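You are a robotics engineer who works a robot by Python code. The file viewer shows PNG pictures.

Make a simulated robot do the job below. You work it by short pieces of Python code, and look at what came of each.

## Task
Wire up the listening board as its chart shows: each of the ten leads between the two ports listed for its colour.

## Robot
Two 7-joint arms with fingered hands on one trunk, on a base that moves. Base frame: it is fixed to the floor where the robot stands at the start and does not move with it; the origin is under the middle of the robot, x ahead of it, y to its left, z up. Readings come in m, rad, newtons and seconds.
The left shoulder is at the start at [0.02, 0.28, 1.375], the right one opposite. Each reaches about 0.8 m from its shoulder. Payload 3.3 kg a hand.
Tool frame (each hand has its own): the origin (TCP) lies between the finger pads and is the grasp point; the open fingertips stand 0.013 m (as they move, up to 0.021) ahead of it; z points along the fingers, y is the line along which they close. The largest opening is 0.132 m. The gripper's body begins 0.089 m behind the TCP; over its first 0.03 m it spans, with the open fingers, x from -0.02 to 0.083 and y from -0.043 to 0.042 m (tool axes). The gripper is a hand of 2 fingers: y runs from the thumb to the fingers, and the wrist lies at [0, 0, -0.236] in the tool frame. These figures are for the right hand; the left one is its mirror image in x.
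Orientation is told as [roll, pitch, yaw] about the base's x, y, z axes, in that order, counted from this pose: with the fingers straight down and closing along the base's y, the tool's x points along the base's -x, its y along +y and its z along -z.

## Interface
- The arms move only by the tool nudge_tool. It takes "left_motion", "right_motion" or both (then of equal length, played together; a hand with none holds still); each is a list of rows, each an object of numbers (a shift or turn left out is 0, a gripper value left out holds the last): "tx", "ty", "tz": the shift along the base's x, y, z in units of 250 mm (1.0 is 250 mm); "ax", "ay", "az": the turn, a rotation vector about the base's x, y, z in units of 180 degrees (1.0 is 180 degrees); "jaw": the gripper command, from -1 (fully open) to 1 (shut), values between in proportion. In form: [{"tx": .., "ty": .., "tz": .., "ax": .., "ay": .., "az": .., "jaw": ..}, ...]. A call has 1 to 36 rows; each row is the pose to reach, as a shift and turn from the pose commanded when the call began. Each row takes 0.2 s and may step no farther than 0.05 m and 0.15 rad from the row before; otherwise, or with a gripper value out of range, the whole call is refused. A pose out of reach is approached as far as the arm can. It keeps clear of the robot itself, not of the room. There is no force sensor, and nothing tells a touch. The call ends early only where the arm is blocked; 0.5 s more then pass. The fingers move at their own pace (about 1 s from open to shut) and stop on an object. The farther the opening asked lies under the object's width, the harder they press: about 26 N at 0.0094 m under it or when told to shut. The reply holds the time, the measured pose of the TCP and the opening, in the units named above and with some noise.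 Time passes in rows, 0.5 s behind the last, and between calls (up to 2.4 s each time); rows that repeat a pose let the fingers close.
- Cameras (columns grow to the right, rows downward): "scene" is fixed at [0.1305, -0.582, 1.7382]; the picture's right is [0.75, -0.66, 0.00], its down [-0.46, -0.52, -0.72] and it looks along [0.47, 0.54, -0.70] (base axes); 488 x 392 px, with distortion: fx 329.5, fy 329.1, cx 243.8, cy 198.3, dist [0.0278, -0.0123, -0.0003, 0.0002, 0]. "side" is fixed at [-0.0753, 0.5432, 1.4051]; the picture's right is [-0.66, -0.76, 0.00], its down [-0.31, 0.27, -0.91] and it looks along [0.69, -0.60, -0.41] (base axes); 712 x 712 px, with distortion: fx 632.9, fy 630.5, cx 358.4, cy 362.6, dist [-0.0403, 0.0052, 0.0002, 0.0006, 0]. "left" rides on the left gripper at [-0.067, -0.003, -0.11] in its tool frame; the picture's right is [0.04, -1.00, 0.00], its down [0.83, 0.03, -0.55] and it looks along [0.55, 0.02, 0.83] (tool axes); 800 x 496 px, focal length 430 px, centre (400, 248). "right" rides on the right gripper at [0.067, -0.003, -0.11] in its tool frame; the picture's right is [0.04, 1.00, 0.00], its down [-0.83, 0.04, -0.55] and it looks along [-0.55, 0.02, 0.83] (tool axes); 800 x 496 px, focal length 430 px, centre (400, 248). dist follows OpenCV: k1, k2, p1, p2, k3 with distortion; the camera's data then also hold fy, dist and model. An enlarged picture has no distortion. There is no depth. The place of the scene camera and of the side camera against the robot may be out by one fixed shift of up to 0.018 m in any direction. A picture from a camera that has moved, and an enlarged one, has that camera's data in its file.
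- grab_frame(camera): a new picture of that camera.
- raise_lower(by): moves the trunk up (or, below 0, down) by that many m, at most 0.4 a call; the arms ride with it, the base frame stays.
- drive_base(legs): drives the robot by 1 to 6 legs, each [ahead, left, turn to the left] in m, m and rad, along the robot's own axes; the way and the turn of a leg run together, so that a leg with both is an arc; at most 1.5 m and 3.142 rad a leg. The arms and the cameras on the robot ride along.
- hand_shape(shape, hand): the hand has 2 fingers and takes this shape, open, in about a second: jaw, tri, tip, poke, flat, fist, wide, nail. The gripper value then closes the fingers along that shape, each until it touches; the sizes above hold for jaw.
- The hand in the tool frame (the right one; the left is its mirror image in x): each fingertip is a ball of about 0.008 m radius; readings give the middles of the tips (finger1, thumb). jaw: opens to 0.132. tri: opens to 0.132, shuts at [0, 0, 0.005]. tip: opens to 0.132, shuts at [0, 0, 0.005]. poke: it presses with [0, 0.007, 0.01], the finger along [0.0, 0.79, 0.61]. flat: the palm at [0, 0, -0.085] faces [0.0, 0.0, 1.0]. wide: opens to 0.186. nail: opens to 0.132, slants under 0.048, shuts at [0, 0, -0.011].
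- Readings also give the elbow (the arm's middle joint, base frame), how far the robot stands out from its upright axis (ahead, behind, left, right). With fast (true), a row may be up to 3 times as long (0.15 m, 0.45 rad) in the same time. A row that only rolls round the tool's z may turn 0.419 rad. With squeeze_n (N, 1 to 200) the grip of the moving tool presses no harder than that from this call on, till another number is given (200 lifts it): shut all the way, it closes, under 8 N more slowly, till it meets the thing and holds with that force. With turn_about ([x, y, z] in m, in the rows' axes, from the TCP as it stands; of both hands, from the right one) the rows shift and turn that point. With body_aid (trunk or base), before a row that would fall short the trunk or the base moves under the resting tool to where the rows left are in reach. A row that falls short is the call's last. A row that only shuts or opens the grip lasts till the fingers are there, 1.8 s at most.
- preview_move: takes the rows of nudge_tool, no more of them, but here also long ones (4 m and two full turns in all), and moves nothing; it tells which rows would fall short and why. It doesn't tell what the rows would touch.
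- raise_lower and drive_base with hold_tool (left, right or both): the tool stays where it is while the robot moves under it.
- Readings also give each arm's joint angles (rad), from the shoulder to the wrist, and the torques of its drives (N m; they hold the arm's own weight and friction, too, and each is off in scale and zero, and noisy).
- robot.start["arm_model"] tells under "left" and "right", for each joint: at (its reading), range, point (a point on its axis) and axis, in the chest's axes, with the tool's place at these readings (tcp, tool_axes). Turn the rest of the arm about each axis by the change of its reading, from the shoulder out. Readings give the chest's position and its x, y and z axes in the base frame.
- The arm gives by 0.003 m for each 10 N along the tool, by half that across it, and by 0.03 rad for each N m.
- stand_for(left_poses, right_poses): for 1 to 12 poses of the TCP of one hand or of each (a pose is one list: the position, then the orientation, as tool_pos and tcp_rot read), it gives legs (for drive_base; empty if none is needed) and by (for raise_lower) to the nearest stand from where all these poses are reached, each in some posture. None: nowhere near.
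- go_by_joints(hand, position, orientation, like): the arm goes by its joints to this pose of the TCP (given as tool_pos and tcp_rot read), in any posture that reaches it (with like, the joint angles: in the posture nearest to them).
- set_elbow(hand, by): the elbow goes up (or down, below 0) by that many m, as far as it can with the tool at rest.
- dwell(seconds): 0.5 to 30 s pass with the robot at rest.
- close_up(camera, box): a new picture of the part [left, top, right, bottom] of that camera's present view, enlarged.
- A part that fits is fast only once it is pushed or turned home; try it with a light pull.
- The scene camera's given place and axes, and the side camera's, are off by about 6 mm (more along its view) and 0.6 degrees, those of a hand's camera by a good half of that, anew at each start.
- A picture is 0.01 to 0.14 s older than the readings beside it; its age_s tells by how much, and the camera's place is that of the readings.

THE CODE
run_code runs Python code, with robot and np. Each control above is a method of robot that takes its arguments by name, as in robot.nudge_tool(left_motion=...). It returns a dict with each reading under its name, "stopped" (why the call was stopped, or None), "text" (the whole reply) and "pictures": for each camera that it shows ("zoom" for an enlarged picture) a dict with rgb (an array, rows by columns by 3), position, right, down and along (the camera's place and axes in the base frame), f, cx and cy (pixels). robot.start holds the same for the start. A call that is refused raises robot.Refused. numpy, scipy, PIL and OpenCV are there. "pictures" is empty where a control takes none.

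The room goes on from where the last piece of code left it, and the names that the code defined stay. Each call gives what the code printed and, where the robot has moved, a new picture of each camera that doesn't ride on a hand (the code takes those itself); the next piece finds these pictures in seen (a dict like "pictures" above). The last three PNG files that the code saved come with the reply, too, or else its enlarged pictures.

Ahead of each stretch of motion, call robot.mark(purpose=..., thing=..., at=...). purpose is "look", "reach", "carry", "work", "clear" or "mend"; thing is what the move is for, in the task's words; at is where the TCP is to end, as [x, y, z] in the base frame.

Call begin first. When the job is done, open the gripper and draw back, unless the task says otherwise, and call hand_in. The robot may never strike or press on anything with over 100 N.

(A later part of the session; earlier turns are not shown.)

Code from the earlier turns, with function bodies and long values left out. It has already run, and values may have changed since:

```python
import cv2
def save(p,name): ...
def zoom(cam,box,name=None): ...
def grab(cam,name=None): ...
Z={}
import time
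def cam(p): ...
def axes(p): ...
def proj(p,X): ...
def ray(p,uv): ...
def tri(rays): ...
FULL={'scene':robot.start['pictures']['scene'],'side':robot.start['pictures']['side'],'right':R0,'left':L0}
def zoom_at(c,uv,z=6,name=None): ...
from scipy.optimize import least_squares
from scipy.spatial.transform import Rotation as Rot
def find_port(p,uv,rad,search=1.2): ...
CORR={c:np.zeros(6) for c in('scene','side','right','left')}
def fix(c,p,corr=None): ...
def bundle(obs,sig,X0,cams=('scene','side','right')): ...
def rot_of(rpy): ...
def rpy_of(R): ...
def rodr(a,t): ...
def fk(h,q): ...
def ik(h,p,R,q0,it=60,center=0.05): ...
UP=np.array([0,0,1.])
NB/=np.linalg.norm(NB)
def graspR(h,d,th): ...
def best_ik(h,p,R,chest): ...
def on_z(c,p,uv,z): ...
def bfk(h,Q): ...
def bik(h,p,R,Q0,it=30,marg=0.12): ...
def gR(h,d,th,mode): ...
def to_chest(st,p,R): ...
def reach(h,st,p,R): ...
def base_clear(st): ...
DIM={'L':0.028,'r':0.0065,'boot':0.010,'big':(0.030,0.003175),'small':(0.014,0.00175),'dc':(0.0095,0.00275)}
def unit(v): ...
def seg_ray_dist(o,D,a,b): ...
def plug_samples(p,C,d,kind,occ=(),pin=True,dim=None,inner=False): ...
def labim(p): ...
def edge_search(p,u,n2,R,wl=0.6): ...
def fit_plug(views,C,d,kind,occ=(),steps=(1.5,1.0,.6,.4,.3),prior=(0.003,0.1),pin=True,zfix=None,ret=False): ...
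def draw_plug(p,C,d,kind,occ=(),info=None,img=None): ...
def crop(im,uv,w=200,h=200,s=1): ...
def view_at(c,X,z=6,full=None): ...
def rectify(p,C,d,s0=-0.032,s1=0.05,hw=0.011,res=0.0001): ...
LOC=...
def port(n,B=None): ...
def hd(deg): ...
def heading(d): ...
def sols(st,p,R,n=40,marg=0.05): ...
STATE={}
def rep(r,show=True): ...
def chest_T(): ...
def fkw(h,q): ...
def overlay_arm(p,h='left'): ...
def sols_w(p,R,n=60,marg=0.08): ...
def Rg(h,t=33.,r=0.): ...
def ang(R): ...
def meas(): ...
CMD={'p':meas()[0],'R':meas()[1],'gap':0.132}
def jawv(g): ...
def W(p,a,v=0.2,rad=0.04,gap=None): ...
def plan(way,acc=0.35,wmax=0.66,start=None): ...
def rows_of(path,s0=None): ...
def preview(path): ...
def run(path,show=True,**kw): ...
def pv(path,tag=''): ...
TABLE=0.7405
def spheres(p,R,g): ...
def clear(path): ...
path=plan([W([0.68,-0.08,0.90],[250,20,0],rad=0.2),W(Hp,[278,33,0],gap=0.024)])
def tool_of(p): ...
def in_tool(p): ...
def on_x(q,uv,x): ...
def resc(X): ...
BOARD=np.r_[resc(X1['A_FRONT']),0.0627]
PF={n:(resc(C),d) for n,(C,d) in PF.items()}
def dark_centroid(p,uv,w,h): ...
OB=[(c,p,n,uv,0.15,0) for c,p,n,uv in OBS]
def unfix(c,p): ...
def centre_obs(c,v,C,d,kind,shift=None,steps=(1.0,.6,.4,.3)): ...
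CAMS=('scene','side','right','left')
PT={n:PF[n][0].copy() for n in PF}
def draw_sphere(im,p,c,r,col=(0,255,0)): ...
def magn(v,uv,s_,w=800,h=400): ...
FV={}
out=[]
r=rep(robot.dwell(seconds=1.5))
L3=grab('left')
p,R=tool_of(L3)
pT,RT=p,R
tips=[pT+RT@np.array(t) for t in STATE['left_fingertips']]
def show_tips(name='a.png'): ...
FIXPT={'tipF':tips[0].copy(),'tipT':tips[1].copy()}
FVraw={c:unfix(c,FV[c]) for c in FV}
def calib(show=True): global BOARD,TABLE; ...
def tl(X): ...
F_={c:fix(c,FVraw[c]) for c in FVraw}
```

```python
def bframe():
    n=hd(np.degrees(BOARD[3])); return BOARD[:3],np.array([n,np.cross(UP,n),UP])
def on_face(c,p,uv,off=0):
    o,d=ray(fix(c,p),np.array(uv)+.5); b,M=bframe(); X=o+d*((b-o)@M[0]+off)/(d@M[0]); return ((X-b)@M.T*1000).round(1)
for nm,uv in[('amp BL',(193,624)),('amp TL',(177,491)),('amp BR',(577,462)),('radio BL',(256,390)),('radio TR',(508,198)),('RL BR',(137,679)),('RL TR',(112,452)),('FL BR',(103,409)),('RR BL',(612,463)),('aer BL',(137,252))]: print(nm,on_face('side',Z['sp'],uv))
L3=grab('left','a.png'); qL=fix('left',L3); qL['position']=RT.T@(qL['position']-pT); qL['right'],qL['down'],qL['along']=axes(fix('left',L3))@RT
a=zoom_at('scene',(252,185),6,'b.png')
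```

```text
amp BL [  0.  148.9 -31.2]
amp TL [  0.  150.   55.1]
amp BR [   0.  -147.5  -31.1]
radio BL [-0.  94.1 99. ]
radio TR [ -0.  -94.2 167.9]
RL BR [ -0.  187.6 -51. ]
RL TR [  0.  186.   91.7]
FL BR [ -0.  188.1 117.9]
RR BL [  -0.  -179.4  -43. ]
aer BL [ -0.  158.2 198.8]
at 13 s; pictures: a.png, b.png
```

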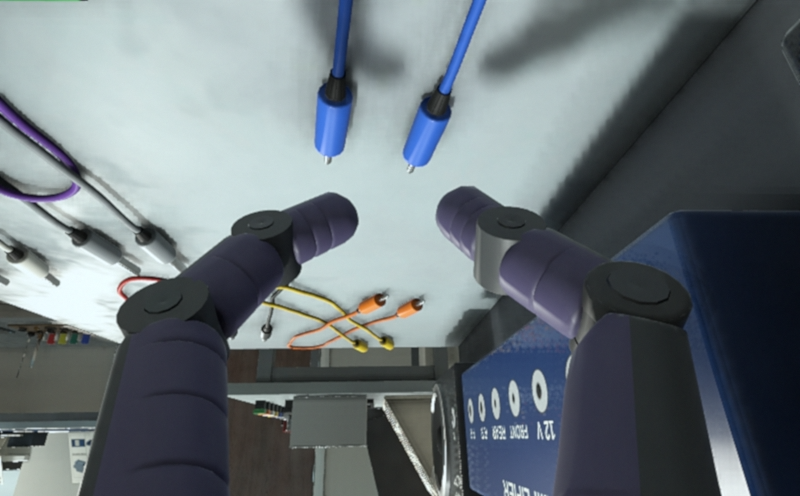

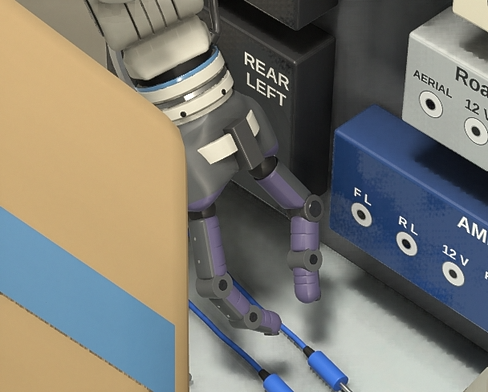

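```python
Ll=fix('left',L3); Sc=fix('scene',a)
for nm,rs in(('F mid',((164,299),(220,285))),('T mid',((637,287),(314,210)))):
    def f(v): return np.r_[proj(Ll,pT+RT@[-v[2],v[0],v[1]])-rs[0],proj(Sc,pT+RT@[v[2],v[0],v[1]])-rs[1]]
    print(nm,(least_squares(f,[0,0,.01]).x*1000).round(1))
for uv in[(691,297),(118,315),(683,400),(108,400),(715,490)]: print(on_x(qL,uv,-0.009))
BOXES=[(-149,149,-31,55),(-95,95,99,168),(186,360,-60,92),(-360,-186,-60,92),(186,360,112,262),(-360,-186,112,262),(-62,62,197,262),(92,160,197,262),(-160,-92,197,262)]
def hand_pts(g):
    k=(g-0.0234)/2; S=[((0,0,-.236),.056,'wrist'),((0,0,-.165),.034,'flange'),((0,.02,-.11),.023,'palm'),((0,-.02,-.11),.023,'palm'),((0,.018,-.13),.023,'palm'),((0,-.018,-.13),.023,'palm'),((-.067,0,-.11),.026,'cam')]
    for nm,J in(('F',[(.0189+k,.005),(.0353+.6*k,-.0102-.3*k),(.047+.35*k,-.040-.1*k),(.030,-.085)]),('T',[(-.0202-k,.0053),(-.0298-.6*k,-.0148),(-.046-.4*k,-.042),(-.030,-.085)])):
        rr=[.008,.0092,.011,.011]
        for i in range(3):
            for s in np.linspace(0,1,5): S.append(((0,J[i][0]+s*(J[i+1][0]-J[i][0]),J[i][1]+s*(J[i+1][1]-J[i][1])),rr[i]+s*(rr[i+1]-rr[i]),nm+str(i)))
    return np.array([s[0] for s in S]),np.array([s[1] for s in S]),[s[2] for s in S]
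PLUGGED={}
def clear(path):
    b,M=bframe(); out={'board':(9,),'table':(9,),'plugs':(9,)}
    for i,(p,R,g) in enumerate(path):
        c,r,nm=hand_pts(max(g,0.013)); Xw=c@R.T+p; X=(Xw-b)@M.T; d=0.045-X[:,0]
        for u0,u1,w0,w1 in BOXES:
            d=np.minimum(d,np.linalg.norm(np.maximum(0,np.c_[-X[:,0]-(0.003 if abs(u0)>180 else 0),u0/1e3-X[:,1],X[:,1]-u1/1e3,w0/1e3-X[:,2],X[:,2]-w1/1e3]),axis=1))
        d=d-r; j=d.argmin(); out['board']=min(out['board'],(round(d[j]*1000,1),nm[j],i)) if out['board']!=(9,) else (round(d[j]*1000,1),nm[j],i)
        d=Xw[:,2]-TABLE-r; j=d.argmin(); t=(round(d[j]*1000,1),nm[j],i); out['table']=t if out['table']==(9,) else min(out['table'],t)
        for n in PLUGGED:
            u,w=np.array(LOC[n])/1000; rad=np.hypot(X[:,1]-u,X[:,2]-w)
            d=np.minimum(np.hypot(np.maximum(0,-X[:,0]-.030),np.maximum(0,rad-.0065)),np.hypot(np.maximum(0,-X[:,0]-.042),np.maximum(0,rad-.0035)))-r; j=d.argmin(); t=(round(d[j]*1000,1),nm[j],n,i); out['plugs']=t if out['plugs']==(9,) else min(out['plugs'],t)
    return {k:tuple(float(x) if isinstance(x,np.floating) else x for x in v) for k,v in out.items() if v!=(9,)}
PINCH=np.array([0,-0.0006,0.0051])
def tcp_for(pinch,A): return np.array(pinch)-Rg(*A)@PINCH
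Cb=PT['blue2']; db=hd(-96.5)
for A in([-82,33,2.5],[-82,33,4],[-78,33,3],[-85,33,5]):
  for side in(0,0.002):
    G=Cb-0.002*db+np.array([-side,0,0]); G[2]=TABLE+0.008+0.0005+0.0197*np.sin(np.radians(A[2]))
    print(A,side,[clear([(tcp_for(G+[-dx,0,dz],A),Rg(*A),0.0234)])['board'][:2] for dx,dz in((0,0),(0.001,0.007),(0.004,0.015),(0.01,0.03))],clear([(tcp_for(G,A),Rg(*A),0.013)])['board'][:2])
```

```text
F mid [ 46.9 -41.6   8.6]
T mid [-49.  -42.1   8.8]
[ -9.  -57.6 -45.7]
[ -9.   53.7 -46.3]
[ -9.  -43.8 -68.6]
[ -9.   44.3 -66.3]
[ -9.  -40.7 -81.6]
[-82, 33, 2.5] 0 [(8.8, 'T2'), (6.4, 'T2'), (4.9, 'T1'), (9.7, 'T1')] (10.1, 'T2')
[-82, 33, 2.5] 0.002 [(10.4, 'T2'), (8.3, 'T2'), (6.8, 'T1'), (11.7, 'T1')] (11.7, 'T2')
[-82, 33, 4] 0 [(9.0, 'T2'), (6.9, 'T1'), (5.4, 'T1'), (10.8, 'T1')] (10.4, 'T2')
[-82, 33, 4] 0.002 [(10.7, 'T2'), (8.4, 'T1'), (7.3, 'T1'), (12.8, 'T1')] (12.1, 'T2')
[-78, 33, 3] 0 [(10.9, 'T2'), (8.6, 'T1'), (7.1, 'T1'), (12.2, 'T1')] (12.3, 'T2')
[-78, 33, 3] 0.002 [(12.6, 'T2'), (10.1, 'T1'), (9.0, 'T1'), (14.2, 'T1')] (14.0, 'T2')
[-85, 33, 5] 0 [(7.8, 'T2'), (5.6, 'T1'), (4.5, 'T1'), (10.1, 'T1')] (9.2, 'T2')
[-85, 33, 5] 0.002 [(9.5, 'T2'), (7.1, 'T1'), (6.4, 'T1'), (12.1, 'T1')] (10.9, 'T2')
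at 13 s; pictures: none, as the robot has not moved
```

```python
LOG=[]
def look(full=True):
    p=grab('left'); FULL['left']=p; t,R=tool_of(p); LOG.append((STATE['clock'],t,R,*meas(),CMD['p'].copy(),CMD['R'].copy(),np.array(STATE['left_joint angles']))); return p,t,R
def sync():
    p,t,R=look(); CMD.update(p=t.copy(),R=R.copy()); return t,R
t,R=sync()
A=[-82,33,2.5]; G=Cb-0.002*db+np.array([-0.001,0,0]); G[2]=TABLE+0.008+0.0006+0.0008
path=plan([W(tcp_for(G+[-.010,.012,.030],A),A,v=.08,rad=.01),W(tcp_for(G+[-.002,.002,.012],A),A,v=.06,rad=.005),W(tcp_for(G,A),A,v=.025)]); print(clear(path))
if pv(path):
    robot.mark(purpose='reach',thing='blue lead',at=list(tcp_for(G,A)))
    r=run(path); p,t,R=look(); print('pic',t.round(4),ang(R).round(2),'want',tcp_for(G,A).round(4),r['left_fingertips'])
    v=view_at('left',G,2.5); save(v,'a.png'); save(view_at('side',G,6),'b.png'); save(view_at('scene',G,6),'c.png')
```

```text
{'board': (5.0, 'T1', 3), 'table': (0.6, 'F0', 6)}
 7 every row is in reach
t 14.4 rows 7 at [0.7855 0.0505 0.7544] [-81.7  33.1   2.4] err mm [-0.6  2.4  1.4] deg [-0.16  0.08  0.33] gap 0.0235 q [ 1.17  1.41 -2.3   1.08  0.08  0.75 -0.6 ]
pic [0.7852 0.05   0.7543] [-81.69  33.07   2.5 ] want [0.7861 0.0481 0.753 ] [[0.0, 0.0183, 0.0042], [0.0004, -0.0204, 0.0049]]
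at 14 s; pictures: scene, side, a.png, b.png, c.png
```

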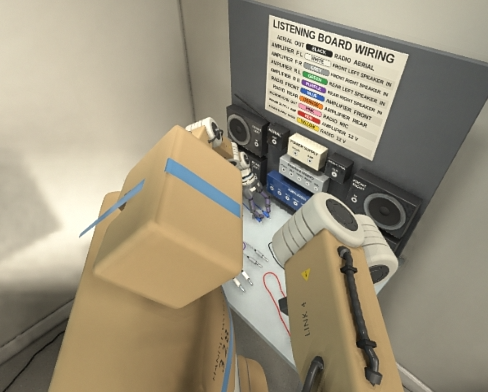

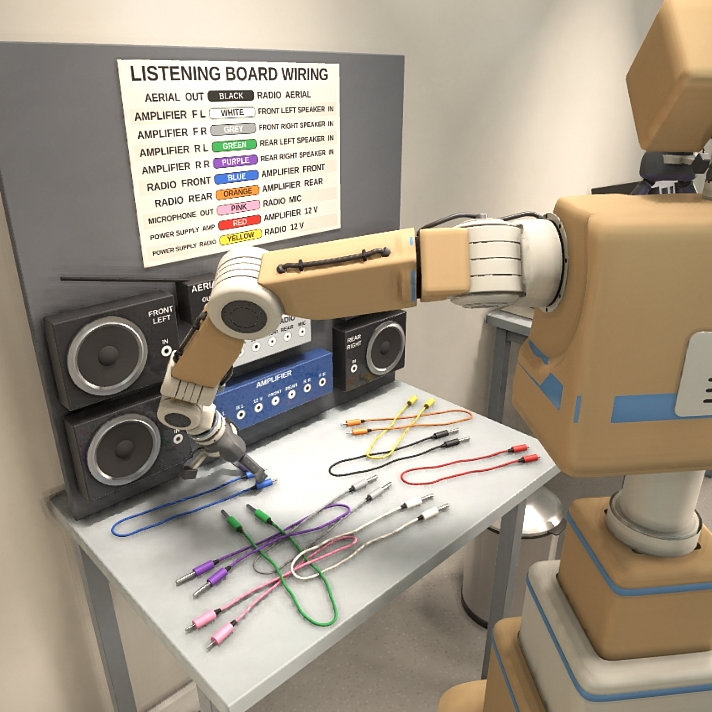

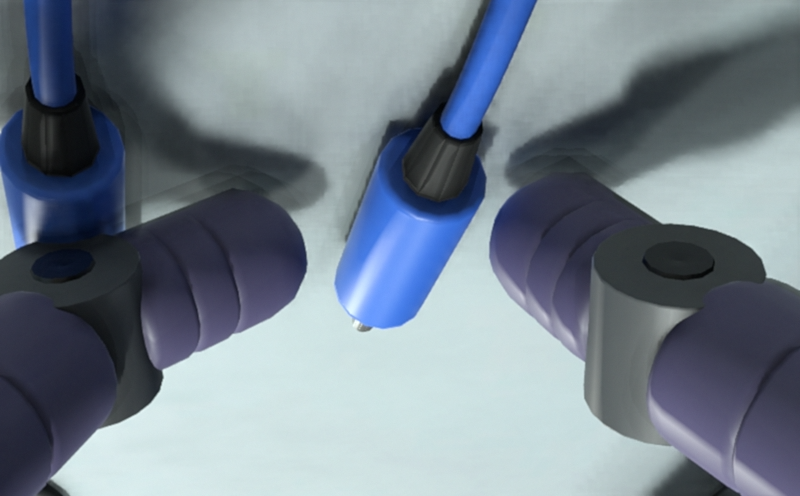

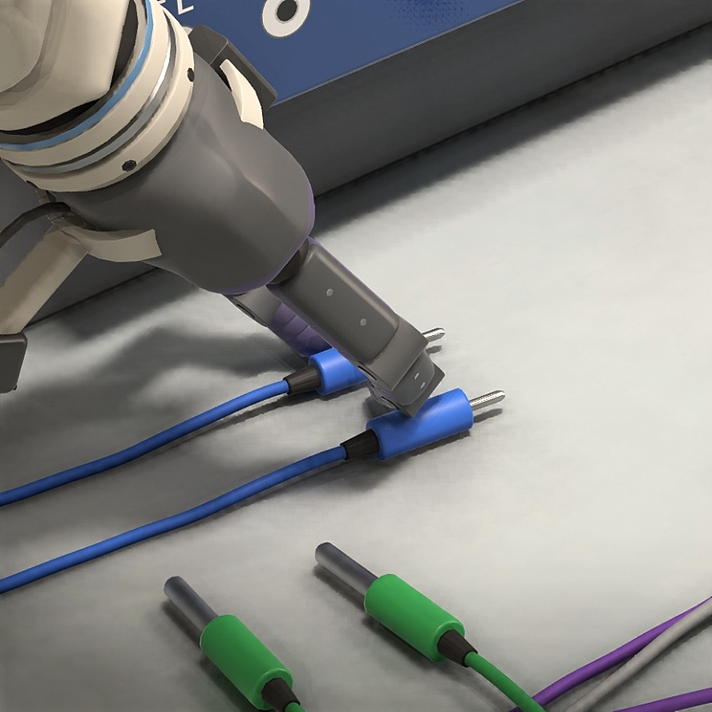

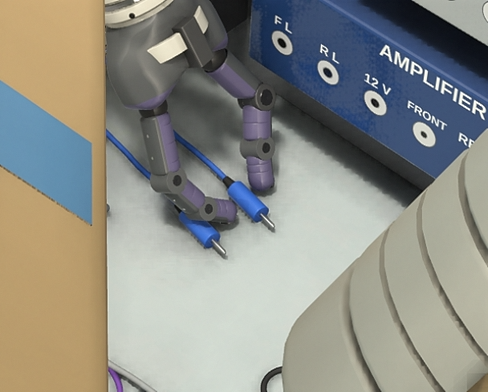

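```python
def occ_of(t,R,tipsr):
    (xf,yf,zf),(xt,yt,zt)=tipsr; g=yf-yt-0.016; k=(g-0.0234)/2; o=[]
    for J in([(yf,zf),(yf+.0164-.4*k,-.0102-.3*k),(.047+.35*k,-.041)],[(yt,zt),(yt-.0096+.4*k,-.0148),(-.049-.4*k,-.042)]):
        P=[t+R@np.array([0,y,z]) for y,z in J]; o+=[(P[0],P[1],0.0088),(P[1],P[2],0.0115)]
    return o
occ=occ_of(t,R,STATE['left_fingertips'])
C,d,info=fit_plug([v],Cb,db,'small',occ,steps=(2,1.5,1,.6,.4,.3)); print(C.round(4),Cb.round(4),heading(d),np.degrees(np.arcsin(d[2])),info['med'],info['inl'],info['n'])
print('pinch',(t+R@PINCH).round(4),'table',TABLE)
save(draw_plug(v,C,d,'small',occ),'a.png')
```

```text
[0.7884 0.0424 0.7454] [0.788  0.0435 0.7459] -97.03903816378516 1.2360572749834375 [0.015] [44] [44]
pinch [0.7864 0.0473 0.7501] table 0.7394018989795261
at 14 s; pictures: a.png
```

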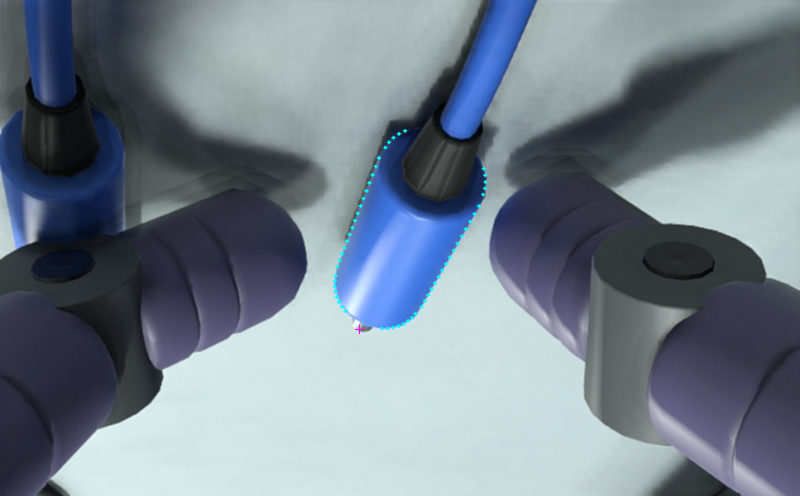

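```python
tgt=CMD['p']+np.array([0.0005,-0.0015,-0.0015])
path=[(tgt,CMD['R'],0.024),(tgt,CMD['R'],0.024),(tgt,CMD['R'],0.0)]
r=run(path); p,t,R=look(); print('pic',t.round(4),ang(R).round(2),r['left_fingertips'],'pinch',(t+R@PINCH).round(4))
v=view_at('left',G,2.5); occ=occ_of(t,R,STATE['left_fingertips']); save(v,'a.png'); save(view_at('scene',G,6),'c.png')
```

```text
t 15.9 rows 3 at [0.7856 0.0482 0.7547] [-81.7  33.1   2.3] err mm [-1.   1.6  3.2] deg [-0.12  0.23  0.3 ] gap 0.0096 q [ 1.16  1.4  -2.29  1.07  0.08  0.76 -0.59]
pic [0.7855 0.0477 0.7543] [-81.78  33.14   2.27] [[0.0003, 0.0132, 0.0036], [0.0001, -0.0077, 0.0035]] pinch [0.7866 0.045  0.75  ]
at 16 s; pictures: scene, side, a.png, c.png
```

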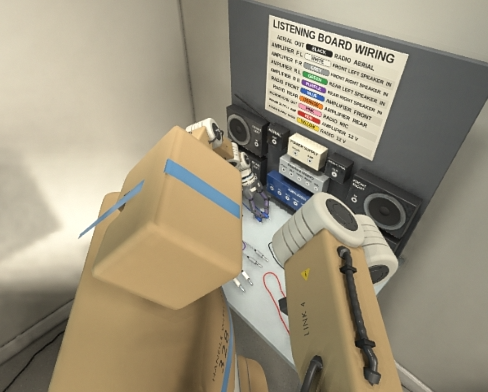

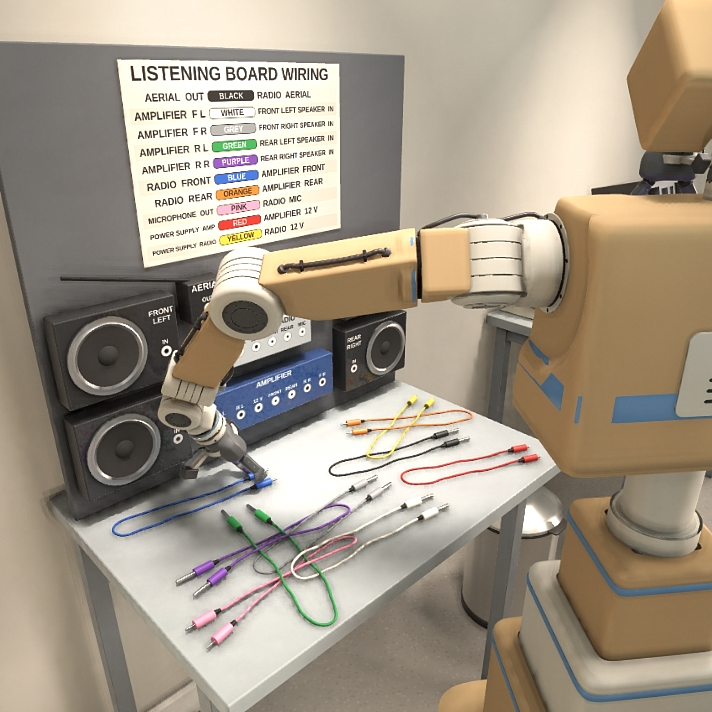

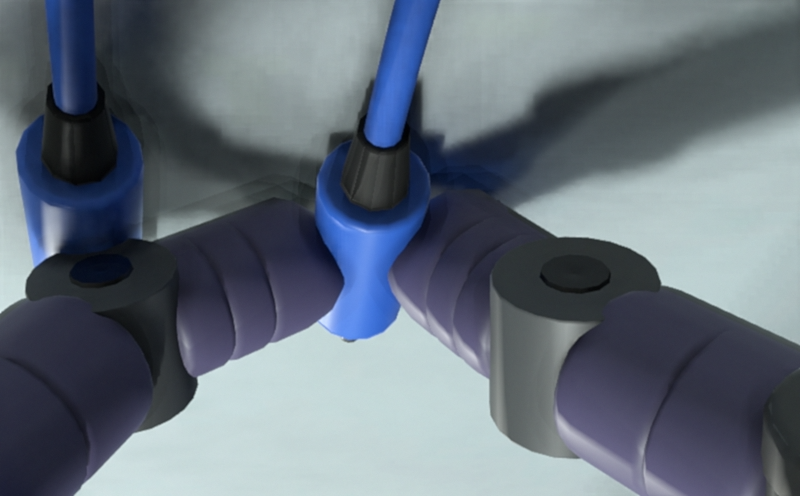

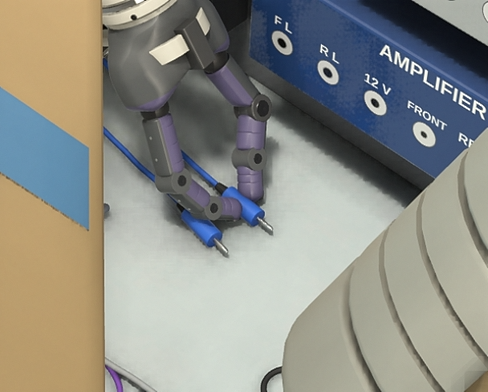

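```python
vs=view_at('scene',G,6); vd=view_at('side',G,6)
C,d,info=fit_plug([v,vs],G+[0,0,-.003],hd(-89),'small',occ,steps=(2,2,1.5,1,.6,.4,.3)); print(C.round(4),heading(d),np.degrees(np.arcsin(d[2])),info['med'],info['inl'],info['n'])
print('in tool',((C-t)@R*1000).round(1),(d@R).round(3))
for tp in STATE['left_fingertips']:
    X=t+R@np.array(tp); w=X-C; print('tip',X.round(4),'along',round(w@d*1000,1),'radial',round(np.linalg.norm(w-(w@d)*d)*1000,1),'up',round((w-(w@d)*d)[2]*1000,1))
save(draw_plug(v,C,d,'small',occ),'a.png'); m=magn(vs,proj(vs,C),4,700,500); save(draw_plug(m,C,d,'small',occ),'b.png'); m=magn(vd,proj(vd,C),3,700,500); save(draw_plug(m,C,d,'small',occ),'c.png')
print(r['left_joint torques'])
```

```text
[0.7871 0.0454 0.7457] -84.58765581414676 -7.687477411053473 [0.019, 0.135] [7, 7] [7, 15]
in tool [-2.6 -1.   8.6] [0.757 0.054 0.651]
tip [0.7729 0.0436 0.7509] along -0.3 radial 15.3 up 5.1
tip [0.7935 0.0468 0.7517] along -1.6 radial 8.7 up 5.8
[2.68, 5.29, 1.82, -2.24, -0.18, -0.99, -0.21]
at 16 s; pictures: a.png, b.png, c.png
```

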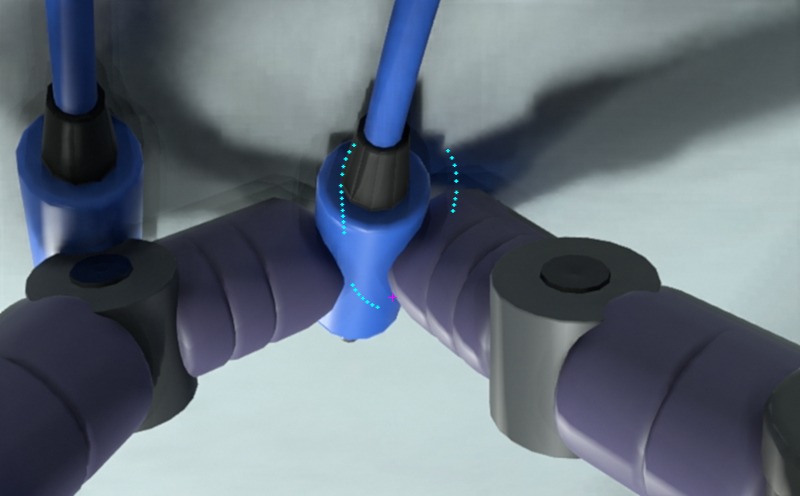

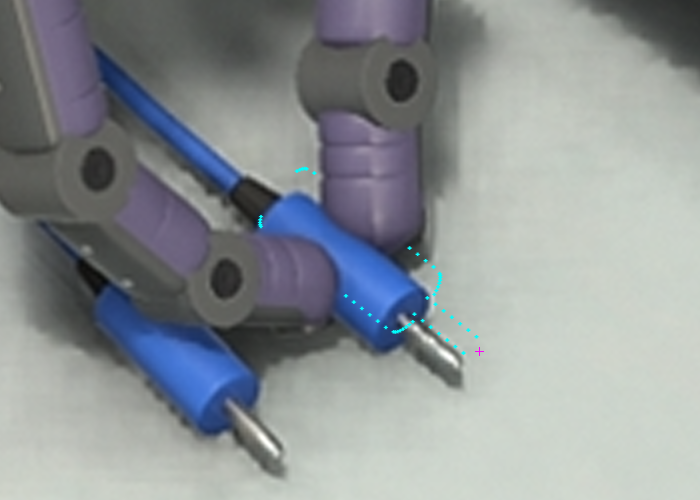

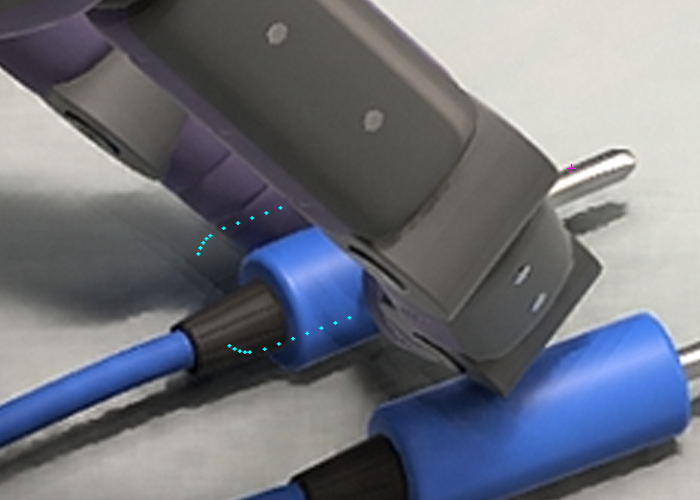

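```python
def tipmid(t,R): return t+R@np.mean(STATE['left_fingertips'],0)
C0=tipmid(t,R)+0.003*hd(-86); C0[2]=TABLE+.0065
C,d,info=fit_plug([v,vs,vd],C0,hd(-87),'small',occ,steps=(2,2,1.5,1,.6,.4,.3)); print(C.round(4),heading(d),np.degrees(np.arcsin(d[2])),info['med'],info['inl'],info['n'])
print('in tool',((C-t)@R*1000).round(1),(d@R).round(3))
def tipinfo(C,d,t,R):
    for tp in STATE['left_fingertips']:
        X=t+R@np.array(tp); w=X-C; print('tip',X.round(4),'along',round(w@d*1000,1),'radial',round(np.linalg.norm(w-(w@d)*d)*1000,1),'up',round((w-(w@d)*d)[2]*1000,1))
tipinfo(C,d,t,R)
def trio(views,C,d,kind,occ,scales=(1,4,3),w=500,h=420):
    out=[]
    for p,s_ in zip(views,scales):
        m=magn(p,proj(p,C+0.006*d),s_,w,h); out.append(draw_plug(m,C,d,kind,occ))
    return np.hstack(out)
save(trio([v,vs,vd],C,d,'small',occ,(1.3,4,2.3)),'a.png')
```

```text
[0.7827 0.0424 0.7463] -93.87872870938776 5.604742900220317 [0.034, 0.332, 0.09] [7, 9, 10] [8, 34, 14]
in tool [-0.2  3.8  9.1] [0.873 0.205 0.443]
tip [0.7729 0.0436 0.7509] along -0.1 radial 10.9 up 4.6
tip [0.7935 0.0468 0.7517] along -4.6 radial 12.0 up 5.8
at 16 s; pictures: a.png
```

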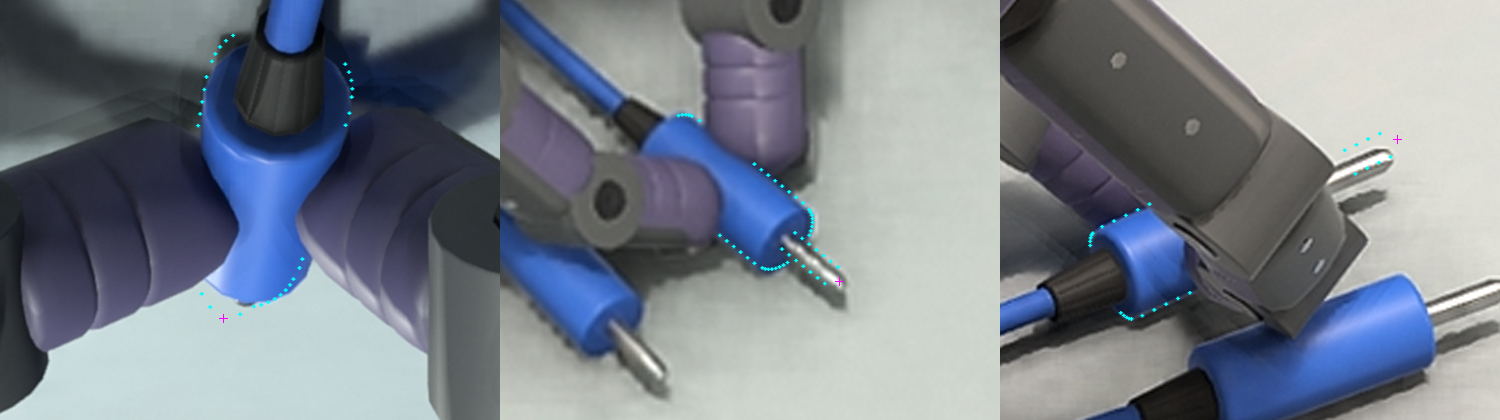

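```python
robot.mark(purpose='carry',thing='blue lead',at=list(port('A_FRONT')-0.02*NB))
A=ang(CMD['R']); p0=CMD['p'].copy()
path=plan([W(p0+[-.002,0,.011],A,v=.03,rad=.004),W(p0+[-.014,0,.024],A,v=.05)]); print(clear(path))
r=run(path); p,t,R=look(); print('pic',t.round(4),ang(R).round(2),r['left_fingertips'])
Cm=tipmid(t,R); v=view_at('left',Cm,2.5); vs=view_at('scene',Cm,6); vd=view_at('side',Cm,6)
save(v,'a.png'); save(np.hstack([magn(vs,proj(vs,Cm),3,600,500)['rgb'],magn(vd,proj(vd,Cm),2,600,500)['rgb']]),'b.png')
```

```text
{'board': (8.7, 'T1', 1), 'table': (4.6, 'F0', 0)}
t 18.1 rows 4 at [0.769  0.0473 0.7778] [-81.7  32.9   2.6] err mm [-3.6  0.7  2.3] deg [ 0.09 -0.09  0.29] gap 0.0 q [ 1.38  1.57 -2.25  1.27 -0.27  0.66 -0.82]
pic [0.7697 0.0466 0.7768] [-81.74  32.99   2.58] [[0.0002, 0.0066, 0.0053], [-0.0004, -0.0032, 0.0048]]
at 18 s; pictures: scene, side, a.png, b.png
```

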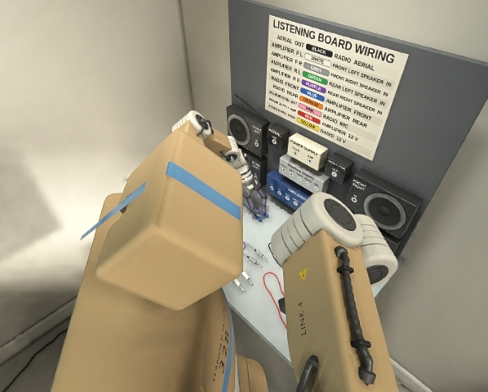

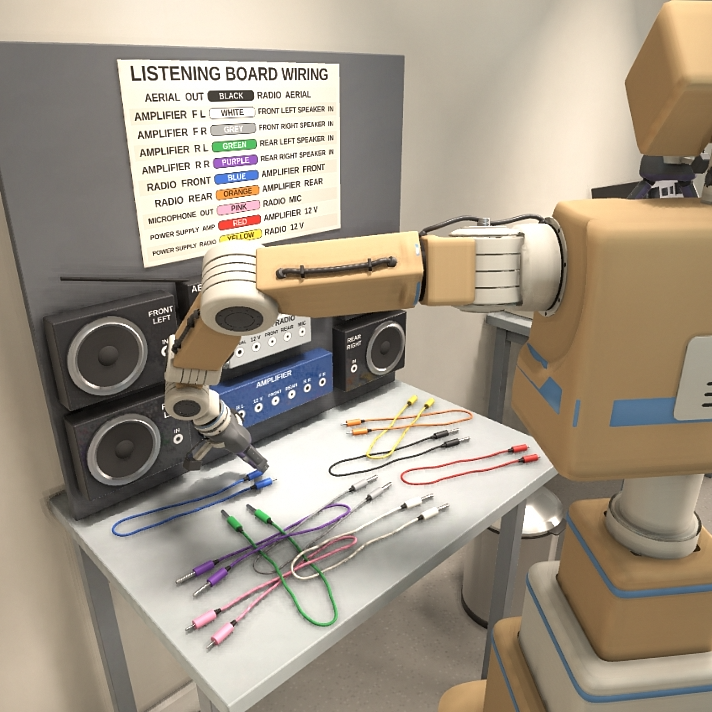

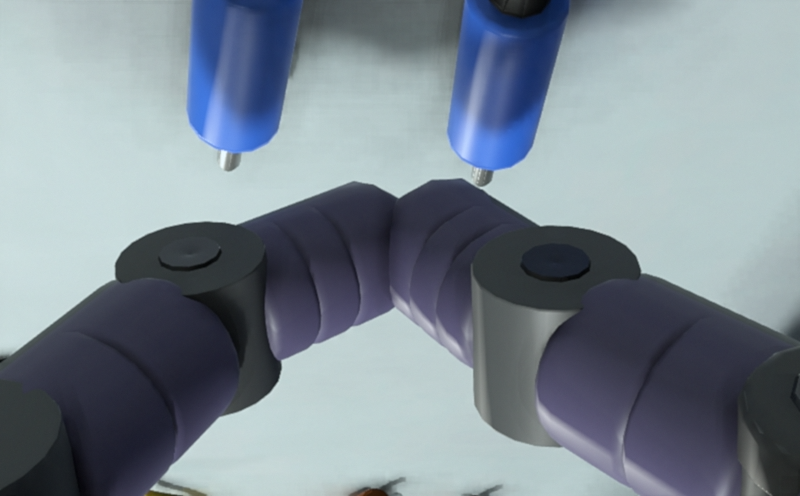

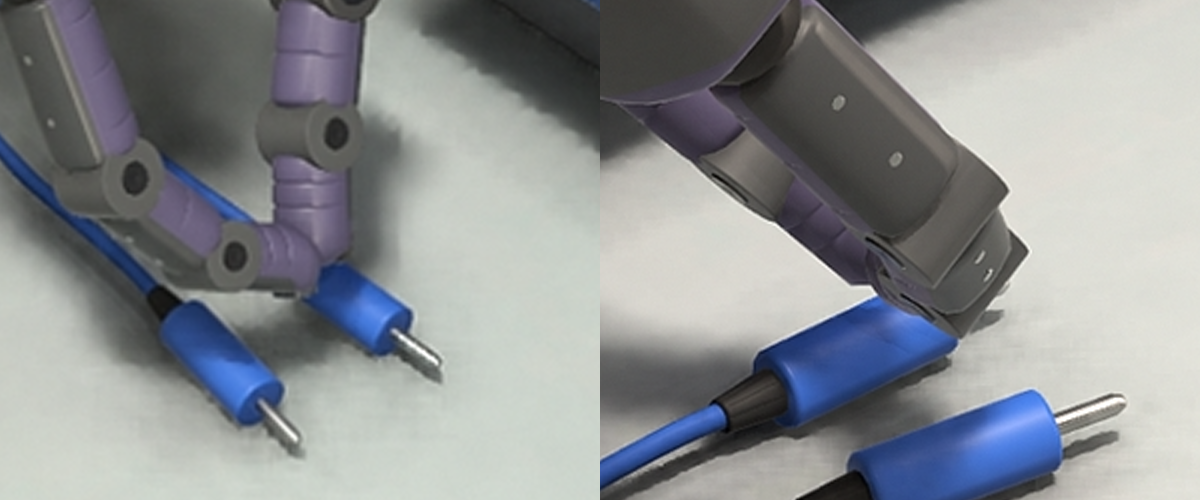

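```python
DIM['r']=0.00645; DIM['bev']=0.0003
def plug_samples(p,C,d,kind,occ=(),pin=True,dim=None,inner=False):
    dim=dim or DIM; L,r=dim['L'],dim['r']; pl,pr=dim[kind]; o=np.array(p['position']); v=o-C; va=v@d; vp=v-va*d; rho=np.linalg.norm(vp); e1=vp/rho; e2=np.cross(d,e1)
    X=[];T=[];N=[];lab=[]
    def side(s0,s1,r0,r1,n,l):
        for sg in(1,-1):
            for s,rr in zip(np.linspace(s0,s1,n),np.linspace(r0,r1,n)):
                k=(r1-r0)/(s1-s0); al=np.arccos(np.clip((rr+k*(va-s))/rho,-.99,.99)); nn=np.cos(al)*e1+sg*np.sin(al)*e2
                X.append(C+s*d+rr*nn);T.append(d+k*nn);N.append(nn);lab.append(l)
    side(-L/2+.001,L/2-.001,r,r,24,0)
    al=np.arccos(min(r/rho,.99)); b=dim['bev']
    for sg in(1,-1):
        facing=sg*va>L/2
        for f in (np.linspace(al+.1,2*np.pi-al-.1,30) if facing else np.linspace(-al+.1,al-.1,30)):
            nn=np.cos(f)*e1+np.sin(f)*e2; X.append(C+sg*(L/2-b)*d+(r-b*.7)*nn);T.append(np.cross(d,nn));N.append(nn+sg*d);lab.append(1 if sg>0 else 2)
    if pin: side(L/2+.001,L/2+pl-.002,pr,pr,max(5,int(pl/.0015)),3)
    if va<-L/2: side(-L/2-.009,-L/2-.001,.00262,.00362,8,4)
    X,T,N,lab=map(np.array,(X,T,N,lab))
    D=X-o; dep=np.linalg.norm(D,axis=1); D/=dep[:,None]; keep=np.ones(len(X),bool)
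    # march towards the camera: hidden by another part of the plug?
    q=X[:,None]-D[:,None]*np.linspace(0.0005,.06,120)[None,:,None]-C; s=q@d; rr=np.linalg.norm(q-s[...,None]*d,axis=2)
    inbody=((np.abs(s)<L/2)&(rr<r+.0003)).any(1); inpin=((s>L/2)&(s<L/2+pl)&(rr<pr+.0004)).any(1); inboot=((s<-L/2)&(s>-L/2-.03)&(rr<np.maximum(.0028,.0042+(s+L/2)*.125))).any(1)
    keep&=~((lab>=3)&inbody)&~((lab!=3)&inpin)&~((lab!=4)&inboot)
    for a,b_,r_ in occ:
        dist,t=seg_ray_dist(o,D,a,b_); keep&=~((dist<r_)&(t-np.sqrt(np.maximum(r_*r_-dist*dist,0))<dep))
    X,T,N,lab=X[keep],T[keep],N[keep],lab[keep]
    if len(X)==0: return X,np.zeros((0,2)),np.zeros((0,2)),lab
    u=proj(p,X); t2=proj(p,X+1e-4*T)-u; n2=np.c_[-t2[:,1],t2[:,0]]; n2/=np.linalg.norm(n2,axis=1,keepdims=True)+1e-12
    n2*=np.sign(((proj(p,X+1e-4*N)-u)*n2).sum(1))[:,None]
    return X,u,n2,lab
def grad_im(p,sig):
    im=cv2.GaussianBlur(labim(p)*np.float32([.6,1,1]),(0,0),sig); return np.dstack([cv2.Sobel(im,cv2.CV_32F,1,0,ksize=1),cv2.Sobel(im,cv2.CV_32F,0,1,ksize=1)])*sig
def search_plug(views,C,d,kind,occ=(),sp=0.002,sa=0.1,flat=False,wts=None,seed=0):
    g=np.random.default_rng(seed); C0=np.array(C,float); d0=unit(d); a=unit(np.cross(UP,d0)); b=np.cross(d0,a)
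    sp=np.broadcast_to(sp,3); S=np.r_[sp,(0.01 if flat else sa),sa]
    if flat: S[2]=0.0002
    def pose(x): return C0+x[...,0:1]*d0+x[...,1:2]*a+x[...,2:3]*b,Rot.from_rotvec(x[...,3:4]*a+x[...,4:5]*b).as_matrix()
    mu=np.zeros(5); cov=np.diag(S**2); pop=None
    for blur,n,it in((.45,1500,3),(.25,600,3),(.12,400,4)):
        Cm,Rm=pose(mu); dat=[]
        for p in views:
            X,u,n2,lab=plug_samples(p,Cm,Rm@d0,kind,occ); sc=p['f']/((Cm-p['position'])@axes(p)[2])/1000
            if len(X)>3: dat.append((p,(X-Cm)@Rm,n2.astype(np.float32),grad_im(p,max(.8,blur*sc)),min(1,sc/4)))
        for k in range(it):
            x=g.multivariate_normal(mu,cov,n); Cs,Rs=pose(x); sco=-0.5*((x/S)**2).sum(1)*1.0
            for p,Xl,n2,G,w in dat:
                u=(proj(p,np.einsum('nij,mj->nmi',Rs,Xl)+Cs[:,None])-.5).astype(np.float32)
                gx=cv2.remap(G[...,:3],u[...,0],u[...,1],cv2.INTER_LINEAR); gy=cv2.remap(G[...,3:],u[...,0],u[...,1],cv2.INTER_LINEAR)
                gn=np.linalg.norm(gx*n2[None,:,0:1]+gy*n2[None,:,1:2],axis=2); gt=np.linalg.norm(-gx*n2[None,:,1:2]+gy*n2[None,:,0:1],axis=2)
                sco+=w*np.log1p(np.maximum(gn-gt,0)/4).sum(1)
            el=x[np.argsort(-sco)[:max(20,n//25)]]; wv=np.log(len(el)+.5)-np.log(np.arange(1,len(el)+1)); wv/=wv.sum(); mu=wv@el; cov=1.5*np.cov(el.T,aweights=wv)+np.diag((S*0.02)**2)
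    Cm,Rm=pose(mu); return Cm,Rm@d0
def locate(views,C,d,kind,occ=(),flat=False,**kw):
    C,d=search_plug(views,C,d,kind,occ,flat=flat,**kw)
    return fit_plug(views,C,d,kind,occ,steps=(.5,.4,.3,.3),zfix=TABLE+.0065 if flat else None)
def pitch(d): return np.degrees(np.arcsin(d[2]))
def desc(C,d,info=None): return f"C {C.round(4)} head {heading(d):.1f} pitch {pitch(d):.1f}"+(f" inl {info['inl']}/{info['n']} med {info['med']}" if info else '')
occ=occ_of(t,R,STATE['left_fingertips']); out=[]; t0=time.time()
v=view_at('left',(PT['blue1']+PT['blue2'])/2,2.2)
for n,C0,h0 in(('blue1',PT['blue1'],-96),('blue2',np.array([0.783,0.043,0.7459]),-90)):
    C,d,info=locate([v,vs,vd],C0,hd(h0),'small',occ); print(n,desc(C,d,info)); PF[n]=(C,d); out.append(trio([v,vs,vd],C,d,'small',occ,(1.3,4,2.3),h=360))
save(np.vstack(out),'a.png'); print(time.time()-t0)
```

```text
blue1 C [0.7497 0.0479 0.746 ] head -96.8 pitch 0.3 inl [68, 16, 68]/[74, 62, 105] med [0.038, 0.273, 0.06]
blue2 C [0.7838 0.0438 0.7461] head -87.2 pitch -0.0 inl [61, 12, 29]/[70, 65, 63] med [0.07, 0.32, 0.139]
6.425805330276489
at 18 s; pictures: a.png
```

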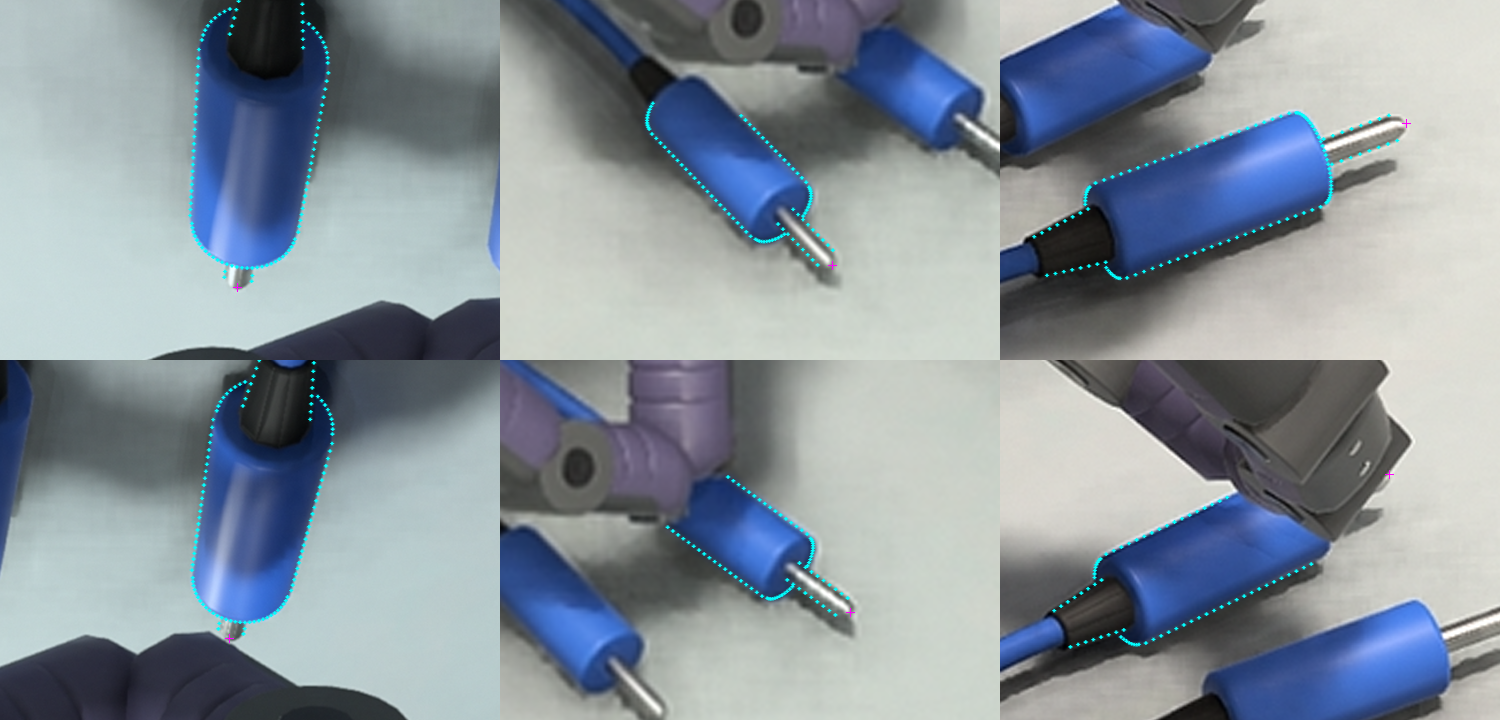

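```python
def right_of(h): return hd(h-90)
def grasp_pose(C,d,A,back=0.002,side=0.002,dz=0.0):
    G=C-back*d+side*right_of(A[0]); G[2]=TABLE+0.008+dz; return G
t,R=sync()
C,d=PF['blue1']; A=[-95,33,0]; G=grasp_pose(C,d,A)
robot.mark(purpose='mend',thing='blue lead',at=list(tcp_for(G,A)))
path=plan([W(tcp_for(G+[0.004,0,.024],A),A,v=.06,rad=.008,gap=0.022),W(tcp_for(G+[0,0,.015],A),A,v=.03)])
path=[(p,R_,0.022) for p,R_,g in path]; print(clear(path))
r=run(path); p,t,R=look(); print('pic',t.round(4),ang(R).round(2),'err',((t-CMD['p'])*1000).round(1),r['left_fingertips'],r['left_joint torques'])
v=view_at('left',C+[0,0,.005],2.2); save(v,'a.png')
```

```text
{'board': (12.2, 'wrist', 5), 'table': (14.8, 'T0', 7)}
t 20.3 rows 8 at [0.7466 0.0538 0.7674] [-95.   33.2   0. ] err mm [-0.9  1.   0.7] deg [-0.17  0.02  0.03] gap 0.0212 q [ 1.32  1.46 -2.28  1.11 -0.31  0.87 -1.02]
pic [0.7474 0.054  0.7681] [-94.96  33.24   0.12] err [-0.1  1.2  1.4] [[0.0001, 0.0191, 0.0046], [0.0, -0.0191, 0.0051]] [4.06, 4.38, 3.51, -2.26, 0.17, 0.31, -0.12]
at 20 s; pictures: scene, side, a.png
```

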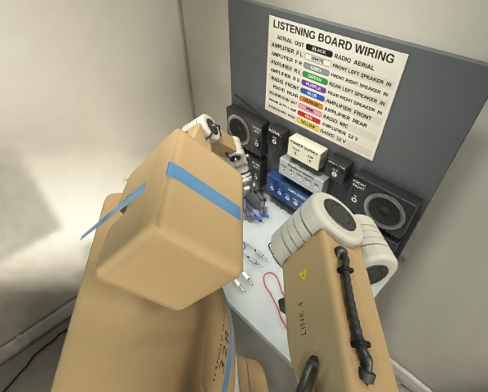

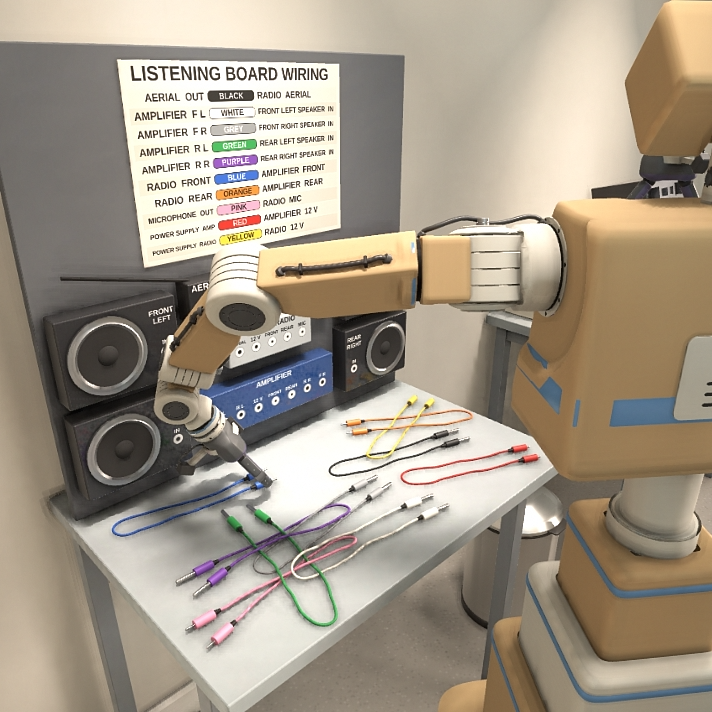

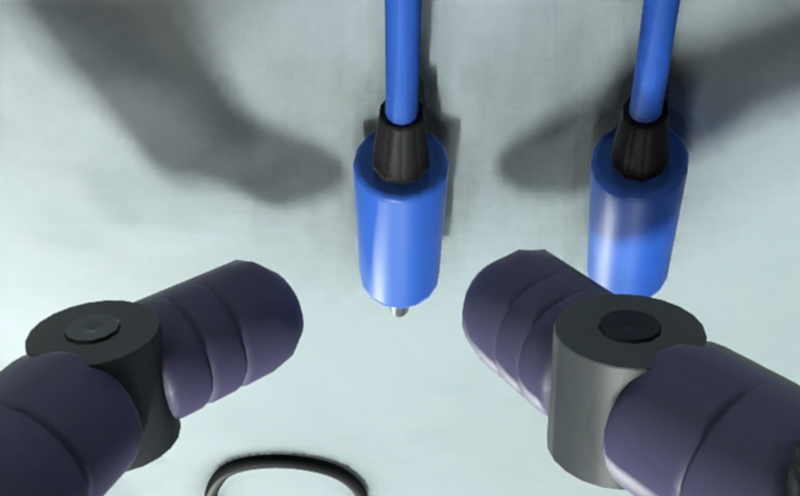

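```python
t,R=sync()
path=plan([W(tcp_for(G+[0,0,-.002],A),A,v=.025)]); path=[(p,R_,0.022) for p,R_,g in path]
r=run(path); p,t,R=look(); print('pic',t.round(4),ang(R).round(2),'err',((t-CMD['p'])*1000).round(1),r['left_fingertips'],r['left_joint torques'])
v=view_at('left',C,2.5); vs=view_at('scene',C,6); vd=view_at('side',C,6); occ=occ_of(t,R,STATE['left_fingertips'])
C1,d1,info=locate([v,vd],C,d,'small',occ); print(desc(C1,d1,info)); tipinfo(C1,d1,t,R)
save(trio([v,vs,vd],C1,d1,'small',occ,(1.0,4,2.3)),'a.png')
```

```text
t 21.6 rows 4 at [0.7489 0.053  0.7545] [-95.   33.5   0.1] err mm [1.4 0.2 4.8] deg [-0.53 -0.1   0.01] gap 0.0236 q [ 1.17  1.4  -2.24  1.04 -0.14  0.91 -0.91]
pic [0.7476 0.0524 0.7545] [-94.97  33.45   0.14] err [ 0.1 -0.4  4.9] [[0.0001, 0.0191, 0.0046], [0.0002, -0.0192, 0.0044]] [0.59, 4.42, 0.85, -1.56, -0.66, -1.69, -0.18]
C [0.7485 0.0485 0.7472] head -97.1 pitch 1.0 inl [48, 25]/[56, 46] med [0.056, 0.113]
tip [0.7284 0.0514 0.7507] along -0.4 radial 20.6 up 3.5
tip [0.7665 0.0482 0.751 ] along -1.9 radial 18.3 up 3.8
at 22 s; pictures: scene, side, a.png
```

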